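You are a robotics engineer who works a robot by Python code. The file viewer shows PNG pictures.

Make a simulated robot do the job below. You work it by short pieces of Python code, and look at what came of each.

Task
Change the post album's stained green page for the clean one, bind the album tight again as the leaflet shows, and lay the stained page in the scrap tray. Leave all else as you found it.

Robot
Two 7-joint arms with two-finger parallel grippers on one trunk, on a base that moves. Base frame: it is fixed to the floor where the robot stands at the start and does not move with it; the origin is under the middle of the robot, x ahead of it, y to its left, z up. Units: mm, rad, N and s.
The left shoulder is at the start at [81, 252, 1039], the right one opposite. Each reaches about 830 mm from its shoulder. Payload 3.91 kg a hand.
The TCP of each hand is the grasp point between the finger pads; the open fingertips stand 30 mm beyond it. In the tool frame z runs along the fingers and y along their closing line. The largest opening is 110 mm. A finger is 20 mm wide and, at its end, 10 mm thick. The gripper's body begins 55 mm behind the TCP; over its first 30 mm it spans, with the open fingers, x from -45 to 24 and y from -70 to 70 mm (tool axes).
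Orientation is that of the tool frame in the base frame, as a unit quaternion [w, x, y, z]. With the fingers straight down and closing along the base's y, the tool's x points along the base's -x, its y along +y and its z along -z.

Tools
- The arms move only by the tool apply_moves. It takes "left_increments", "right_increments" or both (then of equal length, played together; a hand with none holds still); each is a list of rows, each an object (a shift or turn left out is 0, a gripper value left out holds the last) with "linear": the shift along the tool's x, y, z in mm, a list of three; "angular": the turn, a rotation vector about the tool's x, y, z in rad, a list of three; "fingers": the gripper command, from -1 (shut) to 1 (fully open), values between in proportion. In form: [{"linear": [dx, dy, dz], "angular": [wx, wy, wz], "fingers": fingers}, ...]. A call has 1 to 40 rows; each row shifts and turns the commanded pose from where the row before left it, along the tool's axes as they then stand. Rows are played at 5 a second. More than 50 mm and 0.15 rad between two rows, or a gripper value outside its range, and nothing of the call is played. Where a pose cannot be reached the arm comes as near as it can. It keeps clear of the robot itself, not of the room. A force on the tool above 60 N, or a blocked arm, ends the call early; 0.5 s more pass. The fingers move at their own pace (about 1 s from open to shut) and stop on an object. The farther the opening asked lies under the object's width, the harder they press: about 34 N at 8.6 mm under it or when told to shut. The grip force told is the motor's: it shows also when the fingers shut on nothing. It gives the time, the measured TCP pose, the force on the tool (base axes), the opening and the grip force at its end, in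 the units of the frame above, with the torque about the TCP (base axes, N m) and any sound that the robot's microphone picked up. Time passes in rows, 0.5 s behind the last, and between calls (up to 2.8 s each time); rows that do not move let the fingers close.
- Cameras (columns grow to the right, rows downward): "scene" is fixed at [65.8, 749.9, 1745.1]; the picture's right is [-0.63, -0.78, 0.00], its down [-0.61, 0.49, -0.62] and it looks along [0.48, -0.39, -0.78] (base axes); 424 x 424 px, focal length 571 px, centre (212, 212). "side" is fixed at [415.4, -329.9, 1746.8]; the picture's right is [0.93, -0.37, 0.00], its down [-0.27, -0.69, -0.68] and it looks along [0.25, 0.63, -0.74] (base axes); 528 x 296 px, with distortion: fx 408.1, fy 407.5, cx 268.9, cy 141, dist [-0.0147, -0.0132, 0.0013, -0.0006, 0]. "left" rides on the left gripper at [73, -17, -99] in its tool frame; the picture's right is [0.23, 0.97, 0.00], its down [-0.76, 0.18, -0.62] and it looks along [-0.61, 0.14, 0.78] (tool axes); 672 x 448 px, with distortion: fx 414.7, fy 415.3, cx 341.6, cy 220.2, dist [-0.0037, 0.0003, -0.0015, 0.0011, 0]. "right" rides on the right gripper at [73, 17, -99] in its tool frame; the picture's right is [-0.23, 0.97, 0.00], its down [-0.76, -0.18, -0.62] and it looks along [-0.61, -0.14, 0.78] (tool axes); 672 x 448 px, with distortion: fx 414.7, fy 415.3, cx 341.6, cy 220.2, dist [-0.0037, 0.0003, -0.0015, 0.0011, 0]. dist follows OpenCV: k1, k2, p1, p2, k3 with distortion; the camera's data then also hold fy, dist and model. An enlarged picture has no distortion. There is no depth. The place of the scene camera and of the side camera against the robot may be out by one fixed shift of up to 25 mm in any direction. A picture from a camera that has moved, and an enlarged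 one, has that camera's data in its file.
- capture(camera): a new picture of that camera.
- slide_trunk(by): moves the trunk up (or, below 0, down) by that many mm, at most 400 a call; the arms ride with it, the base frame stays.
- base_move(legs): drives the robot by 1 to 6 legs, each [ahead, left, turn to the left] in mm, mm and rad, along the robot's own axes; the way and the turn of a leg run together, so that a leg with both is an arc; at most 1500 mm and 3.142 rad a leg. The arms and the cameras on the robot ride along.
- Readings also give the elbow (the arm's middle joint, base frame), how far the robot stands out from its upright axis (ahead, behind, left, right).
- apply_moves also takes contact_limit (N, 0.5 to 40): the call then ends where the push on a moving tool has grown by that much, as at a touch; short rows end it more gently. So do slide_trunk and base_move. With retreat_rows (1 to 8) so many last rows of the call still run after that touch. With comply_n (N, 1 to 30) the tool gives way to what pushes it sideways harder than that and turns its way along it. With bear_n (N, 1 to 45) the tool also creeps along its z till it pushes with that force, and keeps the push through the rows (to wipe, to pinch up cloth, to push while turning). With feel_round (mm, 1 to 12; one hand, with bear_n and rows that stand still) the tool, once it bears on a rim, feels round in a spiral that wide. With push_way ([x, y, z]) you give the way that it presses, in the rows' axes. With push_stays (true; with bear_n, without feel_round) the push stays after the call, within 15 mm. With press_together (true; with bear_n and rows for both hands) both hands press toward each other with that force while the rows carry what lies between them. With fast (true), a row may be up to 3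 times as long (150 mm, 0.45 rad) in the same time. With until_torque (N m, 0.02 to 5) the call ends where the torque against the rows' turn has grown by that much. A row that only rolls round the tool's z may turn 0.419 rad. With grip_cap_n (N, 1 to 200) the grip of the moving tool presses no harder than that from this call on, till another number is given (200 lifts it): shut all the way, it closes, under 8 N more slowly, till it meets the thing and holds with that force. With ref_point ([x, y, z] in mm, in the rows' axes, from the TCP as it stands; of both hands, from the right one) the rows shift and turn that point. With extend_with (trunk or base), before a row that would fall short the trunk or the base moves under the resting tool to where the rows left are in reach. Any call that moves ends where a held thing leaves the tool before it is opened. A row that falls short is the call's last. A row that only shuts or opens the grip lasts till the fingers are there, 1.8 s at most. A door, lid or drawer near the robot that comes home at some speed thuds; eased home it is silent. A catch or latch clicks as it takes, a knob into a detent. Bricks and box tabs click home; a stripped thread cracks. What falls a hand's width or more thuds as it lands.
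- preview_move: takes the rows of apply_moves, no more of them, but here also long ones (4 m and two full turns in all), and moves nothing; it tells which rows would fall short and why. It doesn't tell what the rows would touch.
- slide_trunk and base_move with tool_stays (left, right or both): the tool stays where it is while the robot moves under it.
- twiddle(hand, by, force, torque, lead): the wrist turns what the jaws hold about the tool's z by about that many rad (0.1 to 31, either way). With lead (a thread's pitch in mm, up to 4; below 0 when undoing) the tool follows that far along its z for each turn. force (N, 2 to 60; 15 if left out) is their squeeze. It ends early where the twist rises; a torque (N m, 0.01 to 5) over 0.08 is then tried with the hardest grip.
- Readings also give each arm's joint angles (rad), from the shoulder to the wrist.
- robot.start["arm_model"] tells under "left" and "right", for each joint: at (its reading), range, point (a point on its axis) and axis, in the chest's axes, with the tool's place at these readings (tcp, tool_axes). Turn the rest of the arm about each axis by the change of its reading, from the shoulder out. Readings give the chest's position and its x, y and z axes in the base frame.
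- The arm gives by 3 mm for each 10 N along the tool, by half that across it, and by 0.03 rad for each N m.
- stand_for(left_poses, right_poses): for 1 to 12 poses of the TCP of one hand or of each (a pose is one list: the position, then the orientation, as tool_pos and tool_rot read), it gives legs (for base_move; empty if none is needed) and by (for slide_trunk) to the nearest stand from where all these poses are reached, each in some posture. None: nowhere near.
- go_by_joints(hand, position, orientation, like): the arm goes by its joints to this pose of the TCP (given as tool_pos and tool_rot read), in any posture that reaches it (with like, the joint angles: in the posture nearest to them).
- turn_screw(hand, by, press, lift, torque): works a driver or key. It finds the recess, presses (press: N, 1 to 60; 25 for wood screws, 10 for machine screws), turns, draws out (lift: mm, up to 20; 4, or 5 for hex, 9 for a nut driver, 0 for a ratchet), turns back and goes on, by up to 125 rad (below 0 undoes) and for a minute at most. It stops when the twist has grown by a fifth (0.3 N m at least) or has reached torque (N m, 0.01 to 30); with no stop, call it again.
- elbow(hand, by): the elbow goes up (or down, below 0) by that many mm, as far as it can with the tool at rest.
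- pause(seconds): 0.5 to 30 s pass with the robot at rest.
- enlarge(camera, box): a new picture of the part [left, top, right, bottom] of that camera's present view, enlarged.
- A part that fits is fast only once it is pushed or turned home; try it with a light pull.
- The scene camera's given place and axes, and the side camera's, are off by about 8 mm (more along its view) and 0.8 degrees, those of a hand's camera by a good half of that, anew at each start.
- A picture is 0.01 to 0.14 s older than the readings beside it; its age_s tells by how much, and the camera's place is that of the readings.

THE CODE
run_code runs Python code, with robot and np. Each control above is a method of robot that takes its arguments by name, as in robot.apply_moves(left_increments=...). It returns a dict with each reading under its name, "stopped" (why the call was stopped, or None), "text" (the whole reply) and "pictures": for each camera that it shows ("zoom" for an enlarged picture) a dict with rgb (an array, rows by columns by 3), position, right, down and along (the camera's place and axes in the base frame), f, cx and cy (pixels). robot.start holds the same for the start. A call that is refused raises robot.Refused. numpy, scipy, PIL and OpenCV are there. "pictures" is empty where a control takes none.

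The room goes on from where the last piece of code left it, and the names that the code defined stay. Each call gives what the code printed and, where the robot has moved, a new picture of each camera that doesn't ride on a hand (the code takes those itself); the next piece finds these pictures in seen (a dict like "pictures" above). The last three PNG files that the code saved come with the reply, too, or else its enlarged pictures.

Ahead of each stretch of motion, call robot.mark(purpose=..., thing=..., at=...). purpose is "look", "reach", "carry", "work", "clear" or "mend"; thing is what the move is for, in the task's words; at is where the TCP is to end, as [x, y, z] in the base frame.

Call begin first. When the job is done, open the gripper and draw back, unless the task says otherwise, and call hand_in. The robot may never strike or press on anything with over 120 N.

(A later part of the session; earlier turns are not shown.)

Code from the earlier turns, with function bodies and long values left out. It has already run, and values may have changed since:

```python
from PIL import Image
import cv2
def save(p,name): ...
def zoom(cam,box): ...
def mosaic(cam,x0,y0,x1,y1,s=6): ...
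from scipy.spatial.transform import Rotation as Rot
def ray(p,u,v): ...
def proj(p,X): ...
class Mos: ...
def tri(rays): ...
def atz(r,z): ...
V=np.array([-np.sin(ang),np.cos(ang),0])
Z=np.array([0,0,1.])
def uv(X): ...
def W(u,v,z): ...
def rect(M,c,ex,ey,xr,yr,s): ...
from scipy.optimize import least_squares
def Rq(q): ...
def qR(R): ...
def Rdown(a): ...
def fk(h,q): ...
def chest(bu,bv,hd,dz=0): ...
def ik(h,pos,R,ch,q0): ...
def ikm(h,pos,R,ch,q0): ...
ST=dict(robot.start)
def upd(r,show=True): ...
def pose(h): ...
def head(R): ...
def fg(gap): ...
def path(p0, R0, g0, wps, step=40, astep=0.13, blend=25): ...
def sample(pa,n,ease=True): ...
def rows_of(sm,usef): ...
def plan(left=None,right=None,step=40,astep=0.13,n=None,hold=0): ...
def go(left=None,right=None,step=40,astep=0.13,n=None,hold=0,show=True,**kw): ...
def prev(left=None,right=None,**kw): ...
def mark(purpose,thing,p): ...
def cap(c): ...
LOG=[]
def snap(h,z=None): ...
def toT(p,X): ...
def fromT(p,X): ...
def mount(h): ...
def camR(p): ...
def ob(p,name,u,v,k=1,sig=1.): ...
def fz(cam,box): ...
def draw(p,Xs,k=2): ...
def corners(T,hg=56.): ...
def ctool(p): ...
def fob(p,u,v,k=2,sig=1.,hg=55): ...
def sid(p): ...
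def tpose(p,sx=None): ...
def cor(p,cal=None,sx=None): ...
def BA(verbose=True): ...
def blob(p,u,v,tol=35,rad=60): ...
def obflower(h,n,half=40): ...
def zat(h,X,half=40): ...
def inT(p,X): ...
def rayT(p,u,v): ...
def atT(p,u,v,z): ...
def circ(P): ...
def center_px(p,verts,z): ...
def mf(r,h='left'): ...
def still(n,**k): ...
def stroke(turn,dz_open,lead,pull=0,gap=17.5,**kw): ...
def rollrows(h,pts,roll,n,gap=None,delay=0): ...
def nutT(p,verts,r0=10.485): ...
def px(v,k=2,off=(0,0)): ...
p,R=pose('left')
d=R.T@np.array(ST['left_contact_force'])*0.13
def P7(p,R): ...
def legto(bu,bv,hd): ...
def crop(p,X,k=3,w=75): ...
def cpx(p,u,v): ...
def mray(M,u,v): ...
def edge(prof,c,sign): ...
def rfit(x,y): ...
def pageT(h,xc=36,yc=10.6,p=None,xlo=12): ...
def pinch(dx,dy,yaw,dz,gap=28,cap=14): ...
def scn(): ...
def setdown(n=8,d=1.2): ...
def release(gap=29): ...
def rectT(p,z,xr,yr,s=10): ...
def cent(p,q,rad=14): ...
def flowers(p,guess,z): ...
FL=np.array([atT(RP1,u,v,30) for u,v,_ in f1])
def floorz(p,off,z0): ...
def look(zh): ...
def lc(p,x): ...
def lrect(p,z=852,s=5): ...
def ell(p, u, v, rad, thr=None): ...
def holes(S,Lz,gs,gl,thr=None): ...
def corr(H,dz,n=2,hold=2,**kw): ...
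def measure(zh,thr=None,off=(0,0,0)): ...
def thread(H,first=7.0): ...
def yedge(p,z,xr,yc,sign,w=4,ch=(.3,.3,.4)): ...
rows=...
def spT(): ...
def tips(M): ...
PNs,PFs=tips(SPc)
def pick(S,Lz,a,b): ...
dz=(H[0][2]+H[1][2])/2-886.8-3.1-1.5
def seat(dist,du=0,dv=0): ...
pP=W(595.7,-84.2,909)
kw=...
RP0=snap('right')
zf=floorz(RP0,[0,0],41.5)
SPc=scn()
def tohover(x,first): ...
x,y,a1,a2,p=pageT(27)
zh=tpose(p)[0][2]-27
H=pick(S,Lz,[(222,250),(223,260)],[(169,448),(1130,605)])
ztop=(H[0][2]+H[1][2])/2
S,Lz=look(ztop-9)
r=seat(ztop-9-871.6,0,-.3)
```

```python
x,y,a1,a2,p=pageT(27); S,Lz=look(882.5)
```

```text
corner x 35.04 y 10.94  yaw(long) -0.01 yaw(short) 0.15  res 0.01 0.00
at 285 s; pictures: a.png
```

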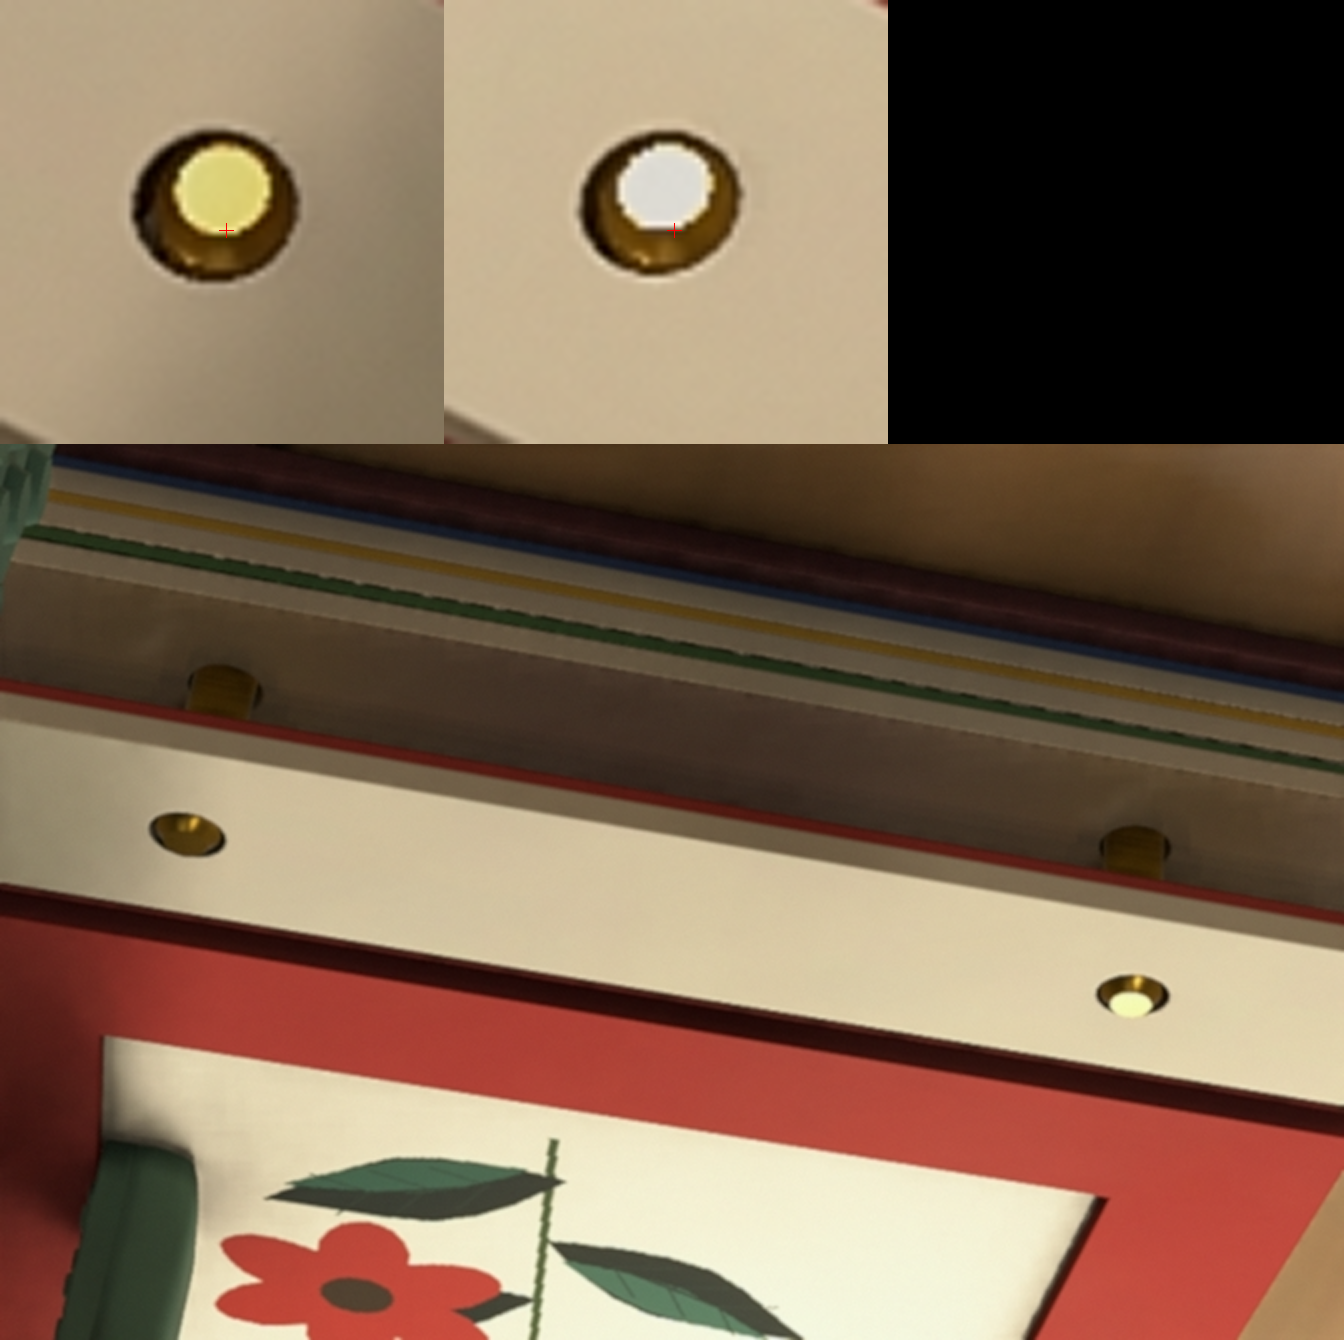

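```python
H=pick(S,Lz,[(216,206),(217,202)],[(188,391),(1132,551)])
def pagepose(p=None):
    p=p or snap('right'); pz=snap('right',[250,10,610,250])
    f=flowers(p,FL[:,:2]+[-1,0],31)
    x,y,a1,a2,_=pageT(27,p=pz); t,R=tpose(pz); qc=proj(cor(pz),t+R@[x,y,27])[0]; qe=proj(cor(pz),t+R@[x+a2*-50,y+50,27])[0]; ql=proj(cor(pz),t+R@[x-20,y-20*a1,27])[0]
    M=np.array([FL[0],FL[1],[36.92,11.01,27]])
    def res(v):
        Rr=Rot.from_rotvec(v[3:]).as_matrix(); X=(M-[0,0,28.5])@Rr.T+[0,0,28.5]+v[:3]
        r=list((proj(cor(p),t+X[:2]@R.T)-np.array([c[:2] for c in f])).ravel()/.15)+list((proj(cor(pz),t+R@X[2])[0]-qc)/.2)
        return r+[v[1]/.2,v[2]/.4,v[5]/.002,v[3]/.01]
    s=least_squares(res,np.zeros(6)); print('shift',s.x[:3],'rot deg',np.rad2deg(s.x[3:]),np.round(s.fun,1)); return s.x
v=pagepose(); print(uv(pose('right')[0]))
```

```text
[0.01, 0.01]
[0.07, 0.07]
hole-post [-0.04  0.67 -0.41] [-0.06  0.47 -0.68] 89.85059767949292
corner x 35.04 y 10.94  yaw(long) -0.02 yaw(short) 0.15  res 0.01 0.00
shift [-1.24 -0.02  0.25] rot deg [0.02 2.7  0.07] [ 0.1  0.4  0.1 -0.2 -0.1 -0.  -0.1  0.6  0.6  0. ]
[560.61 266.19 909.9 ]
at 285 s; pictures: 509_zoom.png
```

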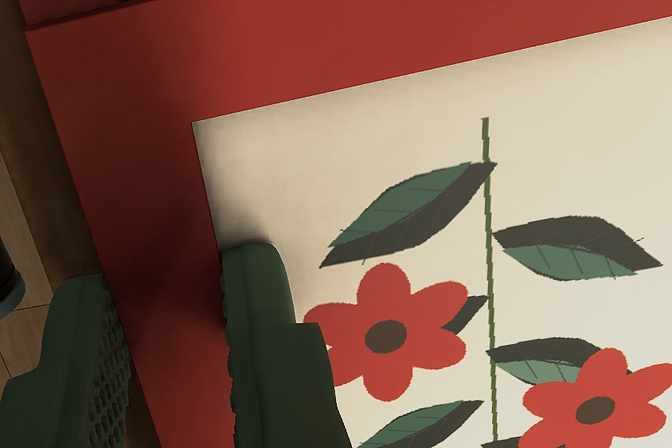

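```python
mark('mend','red page with its spacer',W(560.6,264.5,912))
th=-np.deg2rad(2.7)
r=upd(robot.apply_moves(right_increments=[{'linear':[-.45,0,.3],'angular':[0,th/2,0]},{'linear':[-.3,0,.7],'angular':[0,th/2,0]}]+still(2),ref_point=[74,0,25]))
S,Lz=look(885.2); v=pagepose()
```

```text
t 285.7 stopped: None
  left [621.67 505.67 999.3 ] a=-89.99 tilt [  0.05 -12.05] F [ 0.18 -0.08 -0.3 ] T [0.0, -0.02, 0.0] gap 75.2 grip 0.1
  right [560.03 266.12 912.1 ] a=-89.29 tilt [-0.25 -2.76] F [ 0.61 -0.6  -0.5 ] T [-0.05, 0.03, -0.01] gap 20.8 grip 12.8
   ["right joints allow a turn about the tool's z of: [2.967, -3.316]"]
corner x 35.04 y 10.94  yaw(long) -0.08 yaw(short) 0.15  res 0.01 0.01
shift [-1.23 -0.02  0.23] rot deg [0.02 2.71 0.06] [ 0.1  0.3  0.1 -0.2 -0.1 -0.  -0.1  0.6  0.6  0. ]
at 286 s; pictures: scene, side, a.png
```

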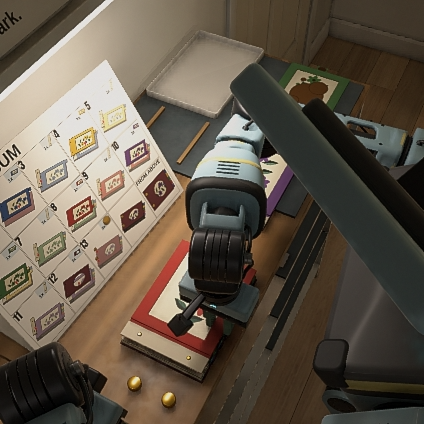

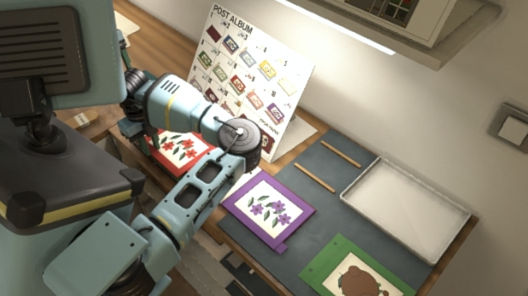

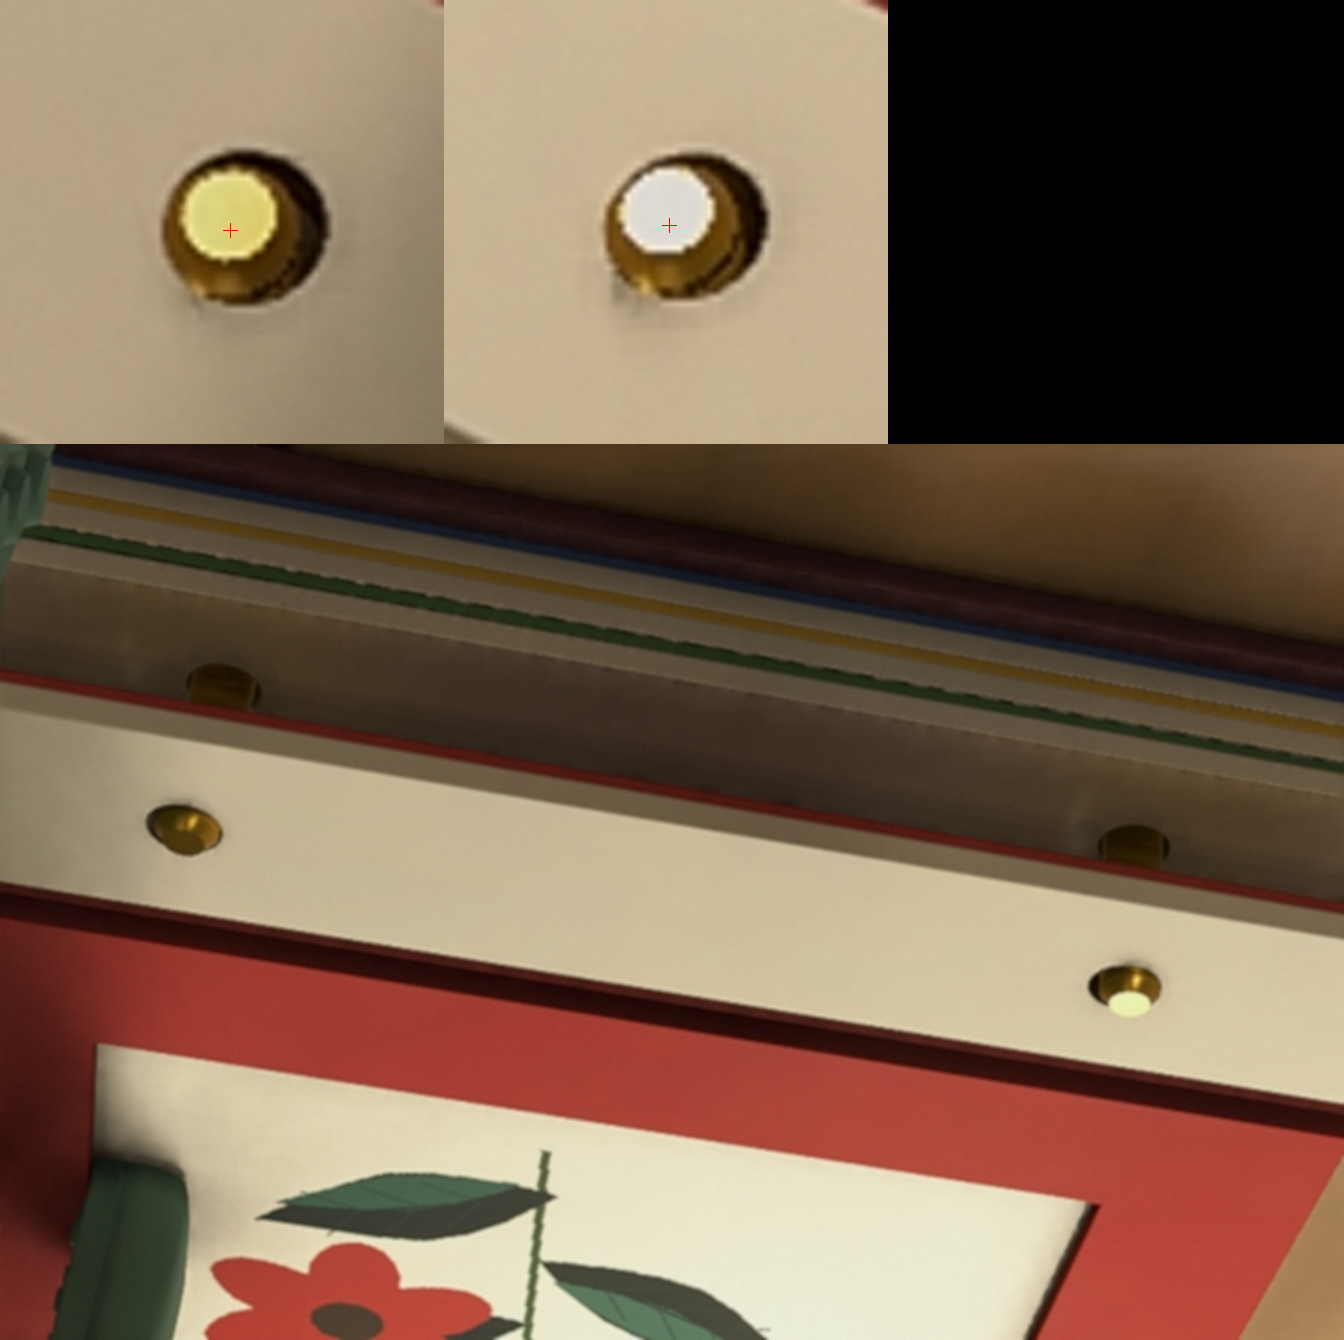

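```python
H=pick(S,Lz,[(246,227),(242,226)],[(184,385),(1125,543)])
def nudge(H,dz,gain=.7):
    p,R=pose('right'); d=gain*((PNs+PFs)/2-(H[0]+H[1])/2); d[2]=0; print('shift',uv(d))
    rows=[{'linear':(R.T@(d-[0,0,dz*.4])).tolist()},{'linear':(R.T@np.array([0,0,-dz*.6])).tolist()}]+still(2)
    return upd(robot.apply_moves(right_increments=rows),False)
ztop=(H[0][2]+H[1][2])/2
nudge(H,2.0,.8); S,Lz=look(ztop-2)
```

```text
[0.06, 0.06]
[0.08, 0.08]
hole-post [-0.46 -0.61 -2.05] [-0.39 -0.61 -2.44] 89.93733755864065
shift [0.34 0.49 0.  ]
at 287 s; pictures: scene, side, a.png
```

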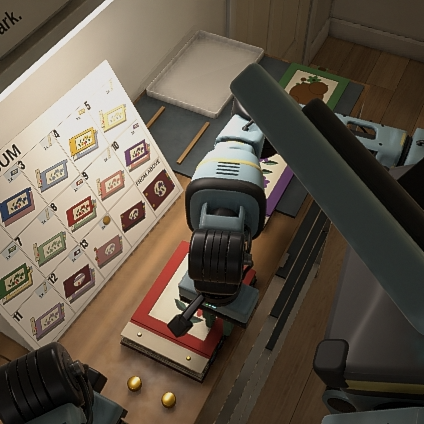

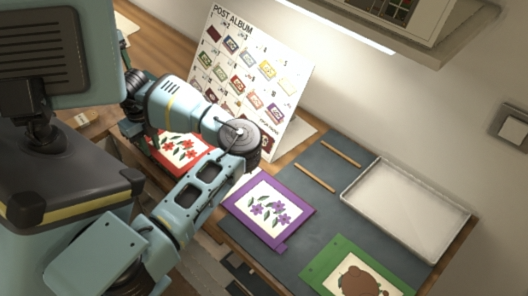

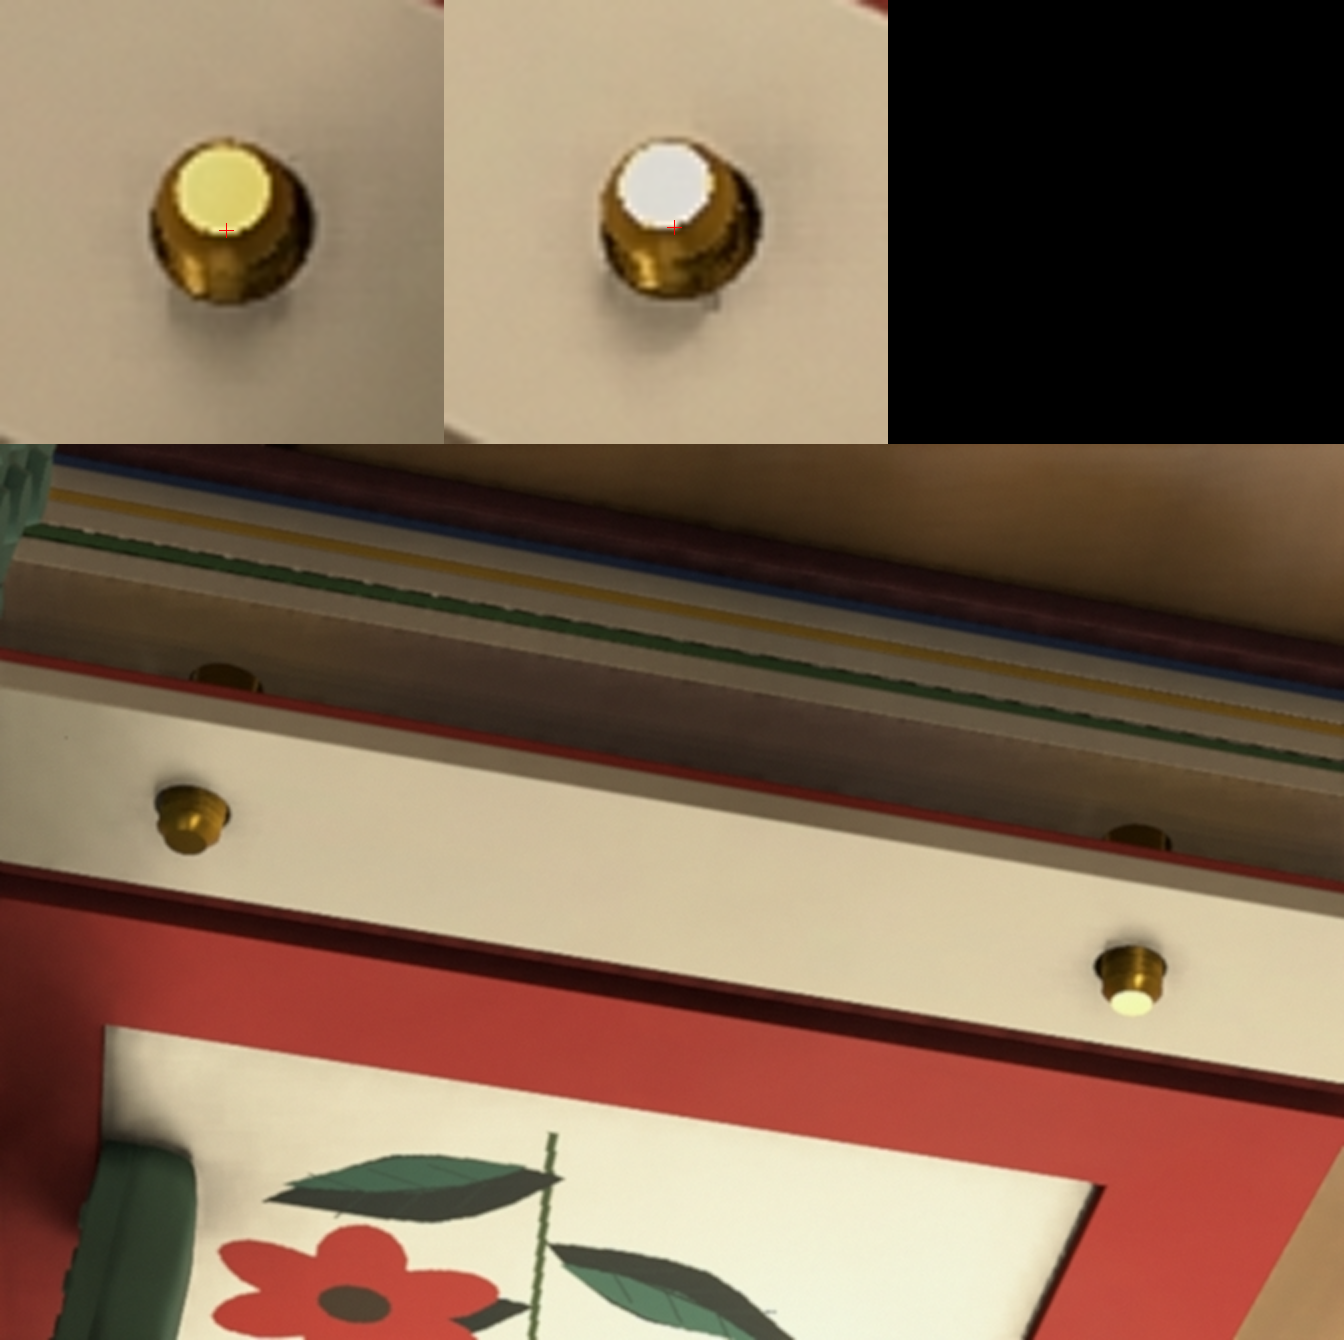

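```python
mark('carry','red page with its spacer',W(560.5,266,898.5))
def seat(dist,du=0,dv=0):
    n=int(np.ceil((dist-2)/2.2)); p,R=pose('right')
    rows=[{'linear':(R.T@W(du*(i==0),dv*(i==0),-(dist-2)/n)).tolist()} for i in range(n)]+[{'linear':(R.T@-Z).tolist()}]*5
    r=upd(robot.apply_moves(right_increments=rows,contact_limit=2.5),False); print(r['stopped'],uv(r['right_tool_pos']),uv(r['right_contact_force']),r['right_ft_torque']); return r
r=seat(ztop-2-871.6,.1,.15)
S,Lz=look(872); v=pagepose()
```

```text
stopped in row 10 (right hand): the force on the tool changed by as much as was asked; the commanded pose now lies on the row's line, as far along as the tool got [561.14 268.58 899.4 ] [-0.38  0.61  0.6 ] [0.07, -0.04, -0.01]
corner x 35.05 y 10.94  yaw(long) -0.06 yaw(short) 0.14  res 0.01 0.00
shift [-1.23 -0.02  0.26] rot deg [0.01 2.72 0.07] [ 0.2  0.4  0.1 -0.2 -0.1 -0.1 -0.1  0.6  0.6  0. ]
at 289 s; pictures: scene, side, a.png
```

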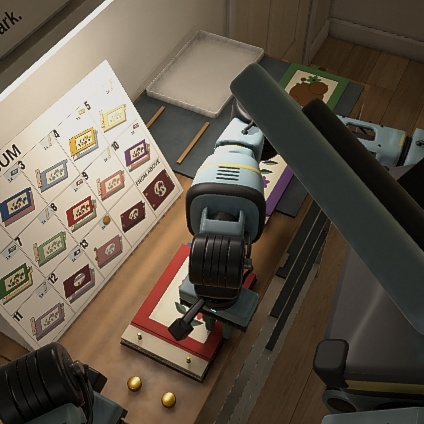

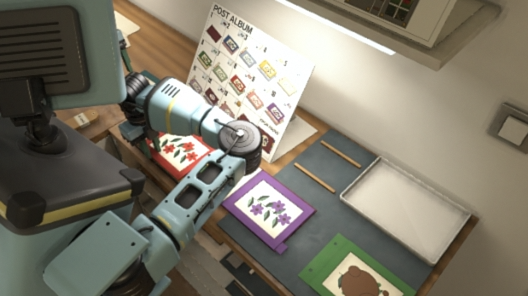

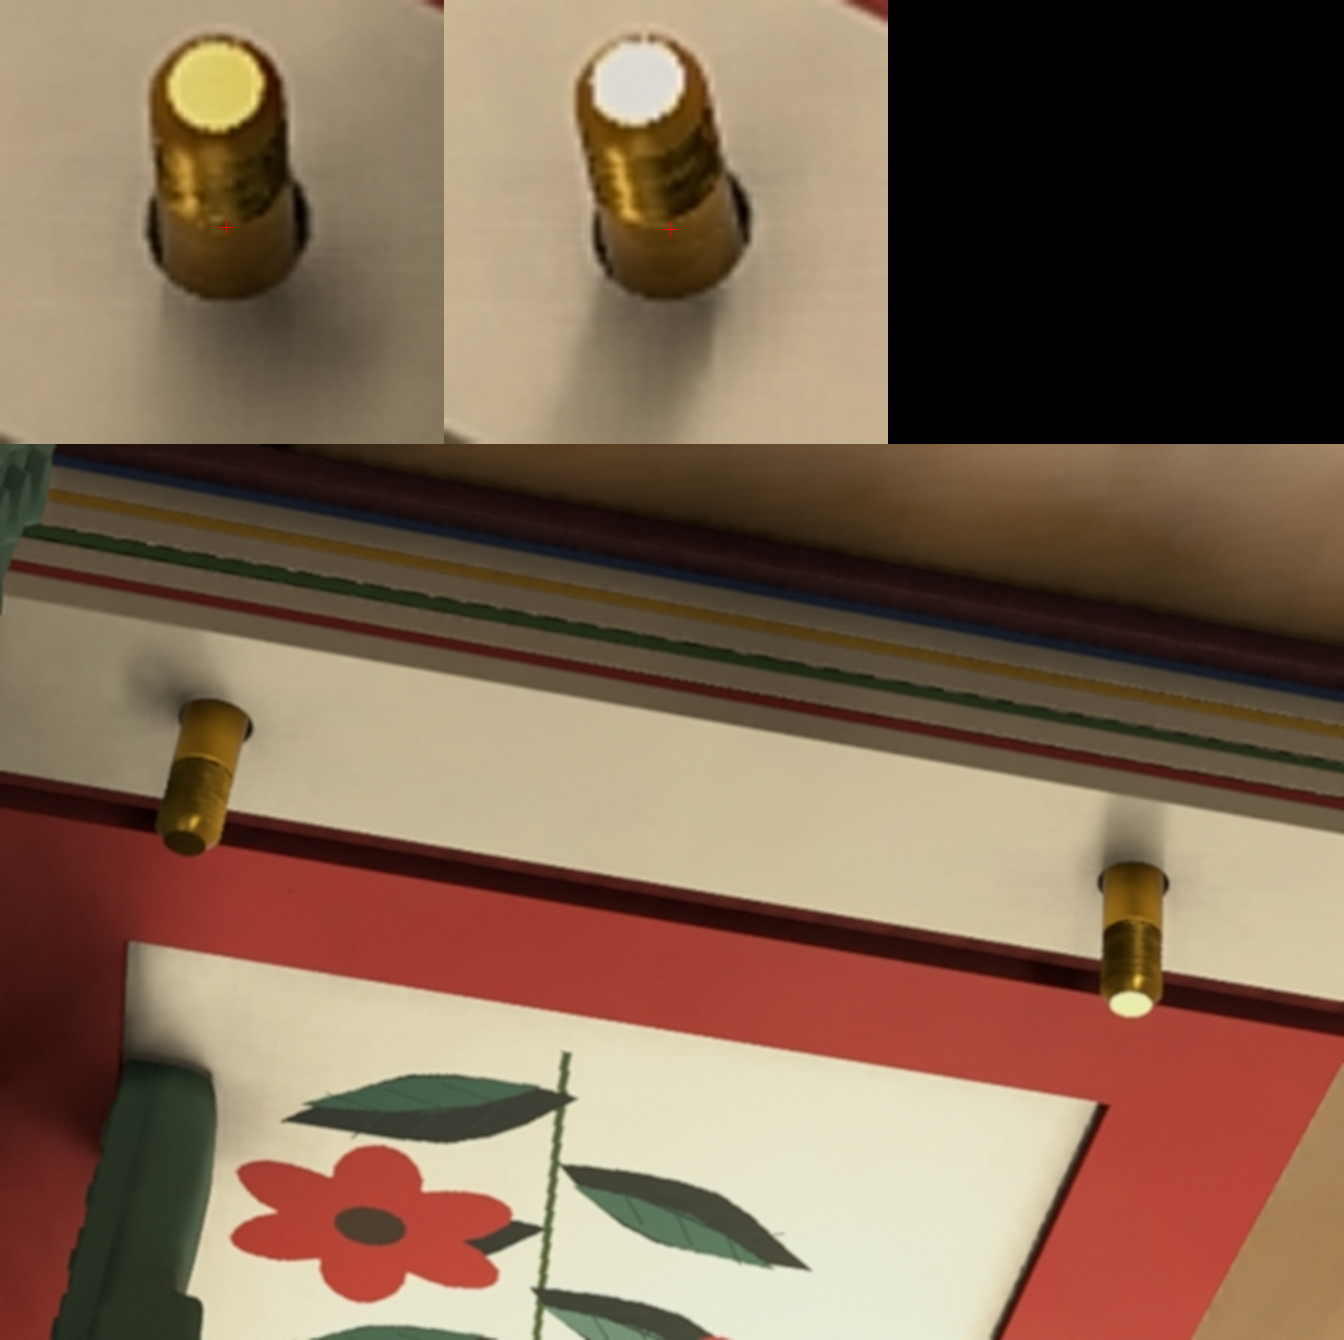

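```python
mark('clear','red page',W(561,267.5,914))
release()
pP=W(594.2,-49.7,905)
mark('reach','purple page',pP)
kw=dict(right=[(W(565,240,928),None,32),(W(593,-30,924),Rdown(-89.55),32),(pP,Rdown(-89.55),32)],step=38,hold=2)
r=go(**kw)
RP0=snap('right'); zf=floorz(RP0,[0,0],41.5); x,y,a1,a2,p=pageT(zf-3,36,10)
SPc=scn(); t_=tips(SPc); Lz=zat('left',W(623,338,872),55)
Image.fromarray(np.vstack([np.hstack([p['rgb'],Lz['rgb']]),cv2.copyMakeBorder(SPc.rgb,0,0,0,496,0)])).save('a.png')
```

```text
t 292.9 stopped: None
  left [621.66 505.9  999.2 ] a=-89.83 tilt [  0.06 -12.05] F [ 0.05 -0.13 -0.6 ] T [0.01, -0.03, -0.02] gap 75.2 grip 0.1
  right [593.12 -49.9  907.6 ] a=-89.65 tilt [-0.13 -0.22] F [ 0.59 -0.16 -0.5 ] T [0.03, -0.02, -0.05] gap 31.7 grip 0.1
   ["right joints allow a turn about the tool's z of: [3.142, -2.793]"]
[(np.float64(450.86428939237896), np.float64(169.61609165808446), np.float64(303.4375)), (np.float64(559.3295394036209), np.float64(210.54160010649628), np.float64(234.75))] 43.47298489271569 [array([-15.82,  40.29,  43.47]), array([-46.37,  83.97,  43.47])]
corner x 36.86 y 11.41  yaw(long) 0.07 yaw(short) 0.05  res 0.01 0.01
tip [578.24 339.75 886.8 ] [-0.06  0.03  0.  ] 170.75
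tip [668.08 340.55 886.8 ] [-0.09  0.03 -0.  ] 160.16666666666666
at 293 s; pictures: scene, side, a.png
```

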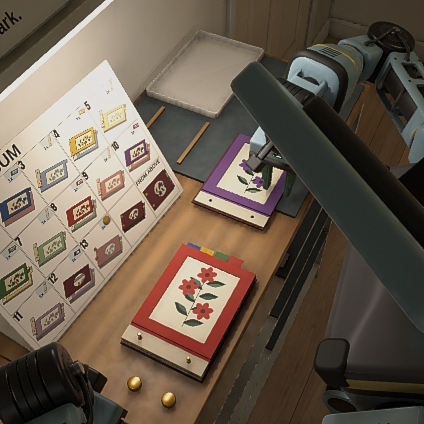

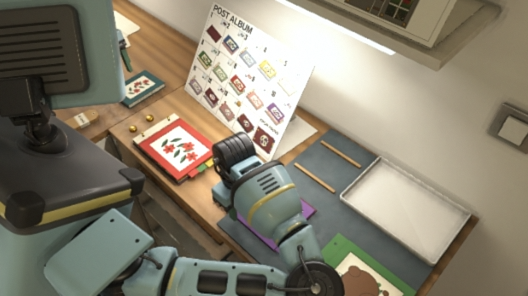

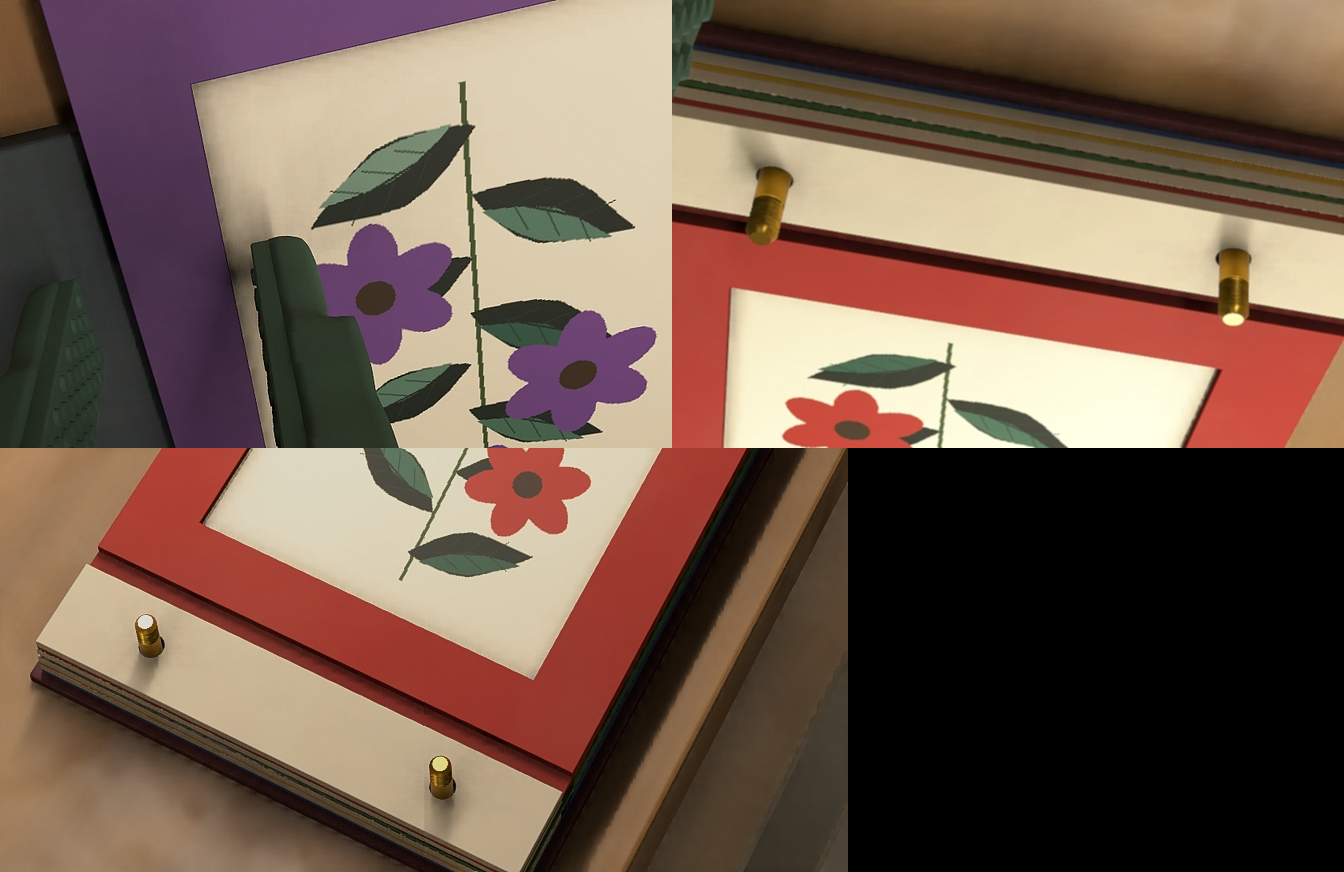

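```python
PNs,PFs=t_
mark('reach','purple page',W(593.6,-49.9,893.5))
pinch(0,.4,0,13.5)
x,y,a1,a2,p=pageT(27)
assert 19.5<ST['right_finger_gap']<22
mark('carry','purple page with its spacer',W(560.3,265.4,922))
def tohover(x,first,z=923):
    pH=W(560.3,264.7+37.3-x,z)
    kw=dict(right=[(first+[0,0,10],None,None),(first+W(-3,25,32),None,None),(W(565,225,935),Rdown(-89.45),None),(W(560.5,pH@V-2,931),None,None),(pH,None,None)],step=26,hold=2)
    r=robot.preview_move(**plan(**kw))['text']; assert r.startswith('every'),r
    return go(**kw)
tohover(x,pose('right')[0])
v=pagepose(); zh=tpose(LOG[-1])[0][2]-27; S,Lz=look(zh)
```

```text
stopped in row 8 (right hand): the force on the tool changed by as much as was asked; the commanded pose now lies on the row's line, as far along as the tool got [594.72 -49.74 893.7 ] [-0.74 -0.43 -0.1 ]
t 296.4 stopped: None
  left [621.71 505.77 999.2 ] a=-90.08 tilt [ -0.03 -11.95] F [-0.49  1.1   0.2 ] T [-0.04, 0.02, 0.06] gap 75.2 grip 0.1
  right [594.85 -49.69 893.8 ] a=-89.65 tilt [-0.03 -0.16] F [-0.26 -0.1  -0.4 ] T [-0.01, -0.04, -0.05] gap 20.6 grip 12.5
   ["right joints allow a turn about the tool's z of: [3.142, -2.793]"]
[-0.05 -0.03  0.08]
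corner x 35.94 y 10.97  yaw(long) 0.04 yaw(short) 0.02  res 0.01 0.00
t 299.9 stopped: None
  left [621.67 505.67 999.3 ] a=-90.08 tilt [ -0.03 -11.95] F [-0.45 -0.02 -0.8 ] T [-0.01, 0.02, -0.01] gap 75.2 grip 0.2
  right [559.93 267.37 920.4 ] a=-89.23 tilt [ 0.22 -0.13] F [-0.63  0.06 -0.3 ] T [0.0, 0.02, 0.03] gap 20.6 grip 12.4
   ["right joints allow a turn about the tool's z of: [2.967, -3.316]"]
corner x 35.97 y 10.92  yaw(long) -0.06 yaw(short) 0.00  res 0.01 0.00
shift [-0.79 -0.01 -0.11] rot deg [-0.33  0.46 -0.06] [-0.   0.1 -0.1 -0.   0.1 -0.1 -0.1 -0.3 -0.5 -0.6]
at 300 s; pictures: scene, side, a.png
```

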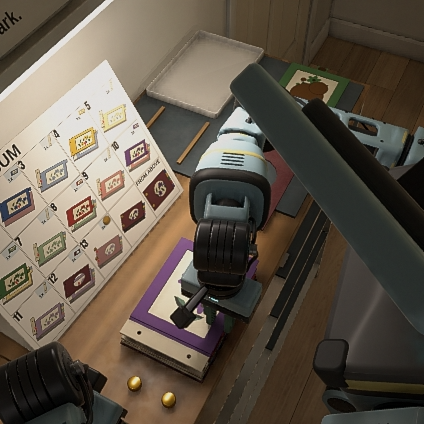

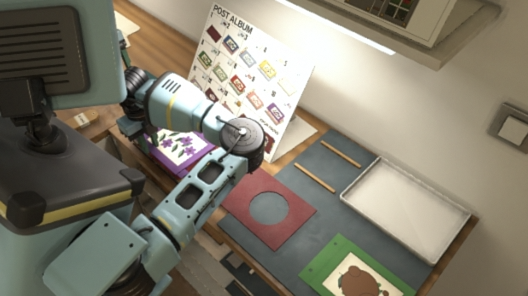

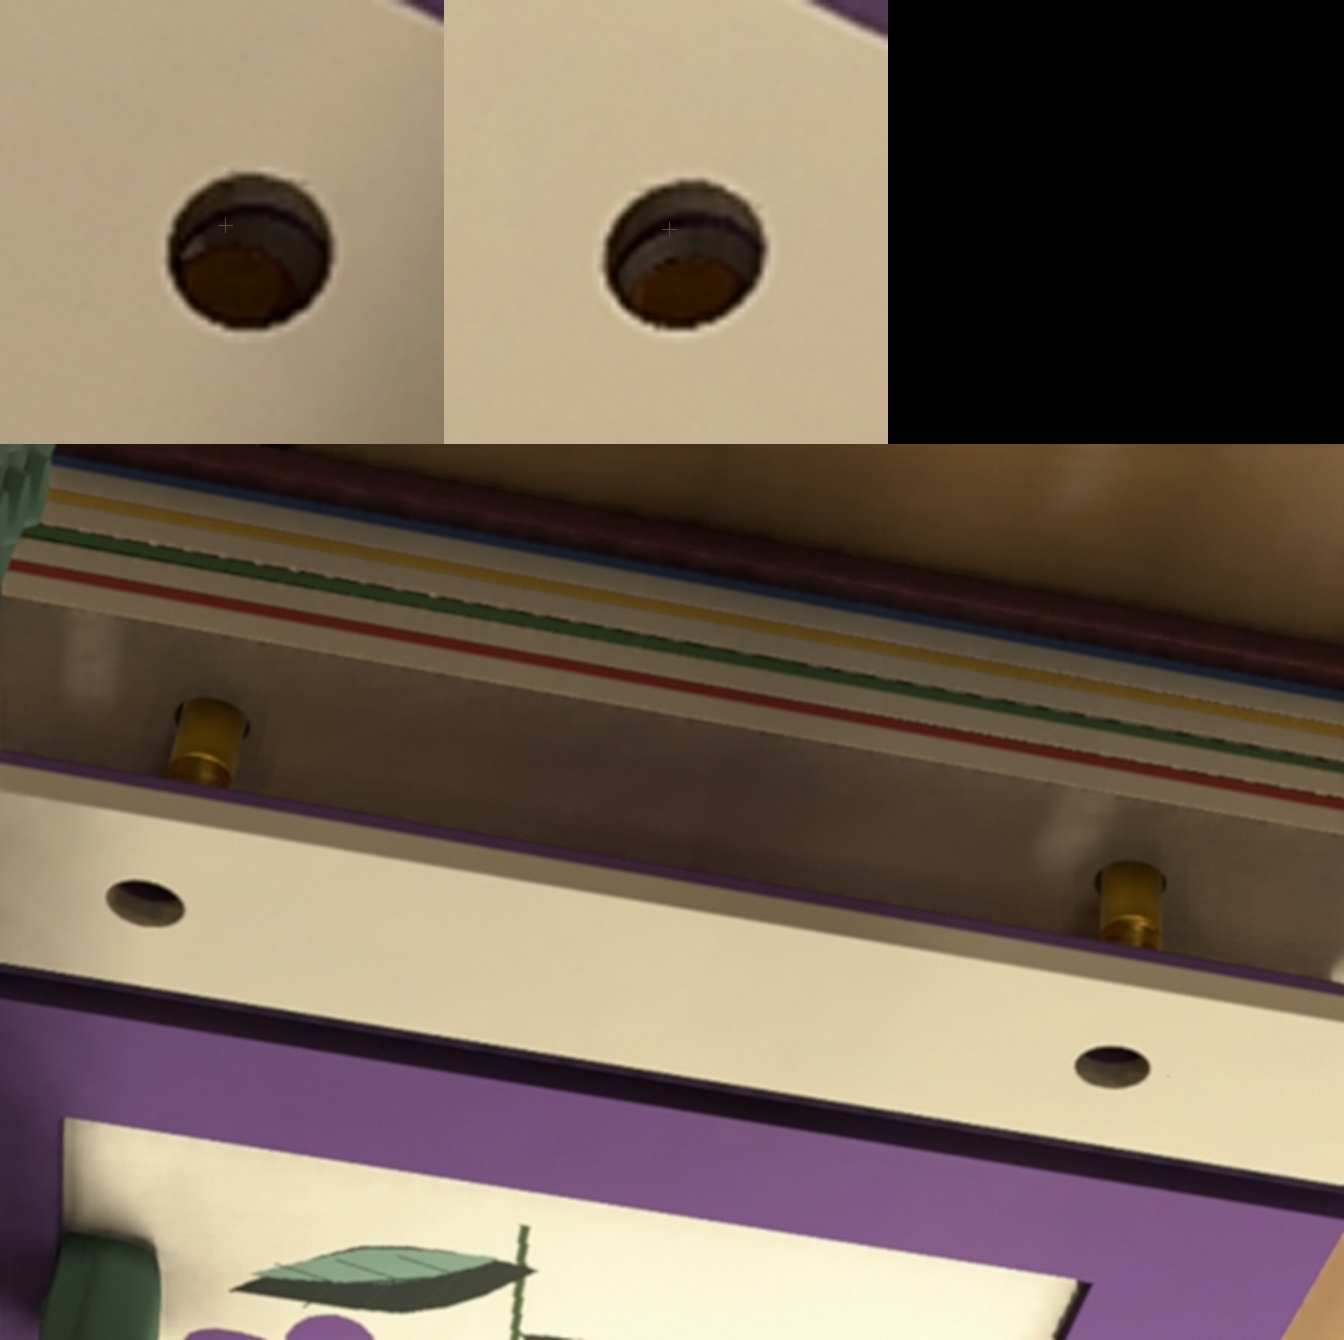

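```python
H=pick(S,Lz,[(250,251),(241,254)],[(145.5,459),(1112,623)])
ztop=(H[0][2]+H[1][2])/2
assert np.linalg.norm((H[0]-PNs)[:2])<2 and np.linalg.norm((H[1]-PFs)[:2])<2
mark('carry','purple page with its spacer',W(561.3,266.5,903))
p,R=pose('right'); d=(PNs+PFs)/2-(H[0]+H[1])/2; d[2]=0; dz=ztop-886.0
rows=[{'linear':(R.T@(d-[0,0,.8])).tolist()}]+[{'linear':(R.T@np.array([0,0,-(dz-.8)/4])).tolist()}]*4
r=upd(robot.apply_moves(right_increments=rows,contact_limit=3),False); print(r['stopped'],uv(r['right_contact_force']))
S,Lz=look(886.0); v=pagepose(); S,Lz=look(886.0)
```

```text
[0.14, 0.14]
[0.11, 0.11]
hole-post [-1.83  1.01  8.2 ] [-1.83  1.32  8.52] 89.84118067191979
Traceback (most recent call last):
  File "code89", line 4, in <module>
    assert np.linalg.norm((H[0]-PNs)[:2])<2 and np.linalg.norm((H[1]-PFs)[:2])<2
           ^^^^^^^^^^^^^^^^^^^^^^^^^^^^^^^^^^^^^^^^^^^^^^^^^^^^^^^^^^^^^^^^^^^^^
AssertionError
at 300 s; pictures: none, as the robot has not moved
```

```python
mark('carry','purple page with its spacer',W(561.7,266.3,918))
corr(H,2.3); S,Lz=look(ztop-2.3)
```

```text
shift [ 1.58 -0.96 -2.3 ] yaw -0.19412091514289154
at 301 s; pictures: scene, side, a.png
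```

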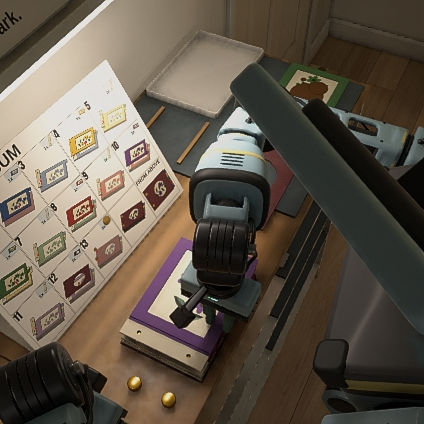

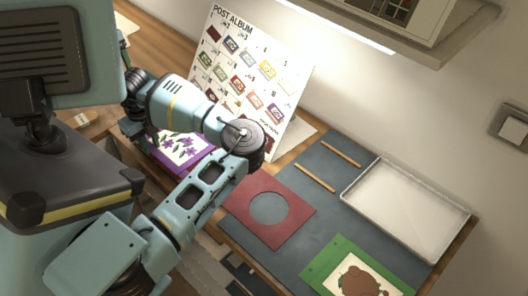

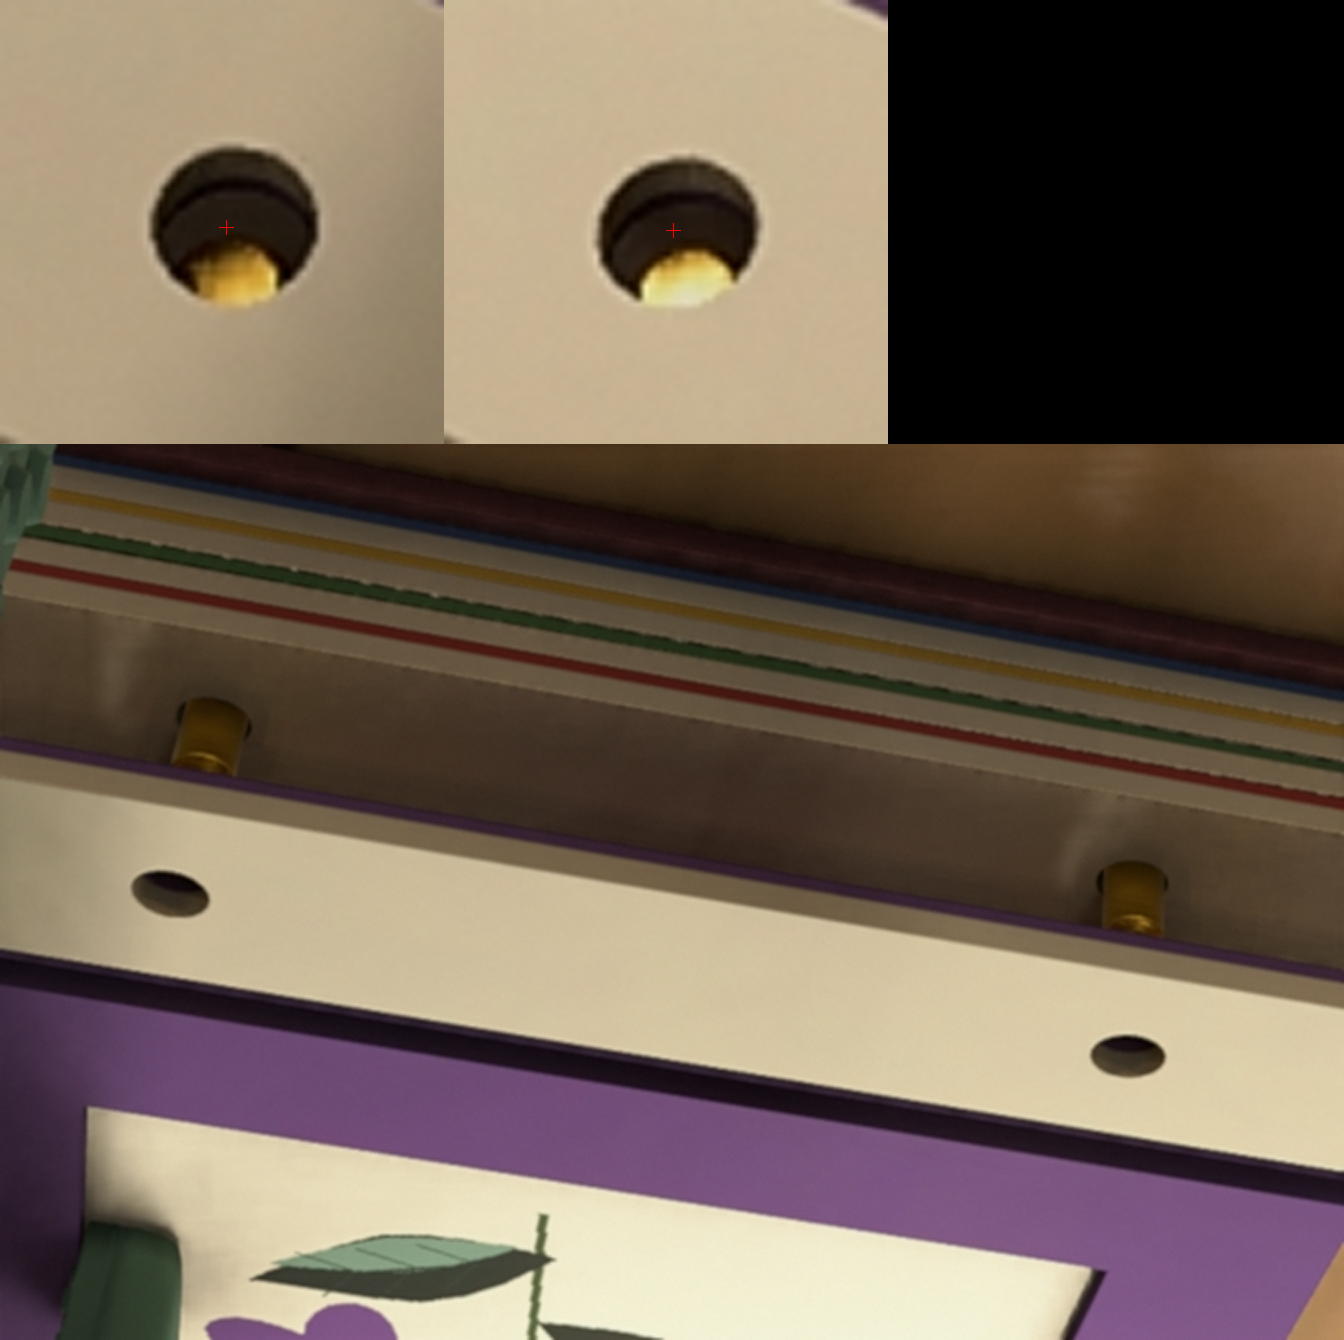

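```python
H=pick(S,Lz,[(235,227),(235,232)],[(170.5,449.5),(1128,612)])
ztop=(H[0][2]+H[1][2])/2
assert np.linalg.norm((H[0]-PNs)[:2])<1 and np.linalg.norm((H[1]-PFs)[:2])<1
mark('carry','purple page with its spacer',W(561.7,266.3,903))
r=thread(H,ztop-885.5); print(r['stopped'],uv(r['right_contact_force']))
v=pagepose(); S,Lz=look(885.5)
```

```text
[0.04, 0.04]
[0.05, 0.05]
hole-post [-0.32 -0.25  5.85] [-0.29 -0.01  6.14] 89.87008460787516
shift [0.3  0.13 0.  ]
None [-0.2  -0.68 -0.3 ]
corner x 35.97 y 10.92  yaw(long) -0.08 yaw(short) -0.01  res 0.01 0.00
shift [-0.77 -0.01 -0.11] rot deg [-0.36  0.51 -0.06] [-0.   0.1 -0.1 -0.   0.1 -0.1 -0.  -0.3 -0.5 -0.6]
at 302 s; pictures: scene, side, a.png
```

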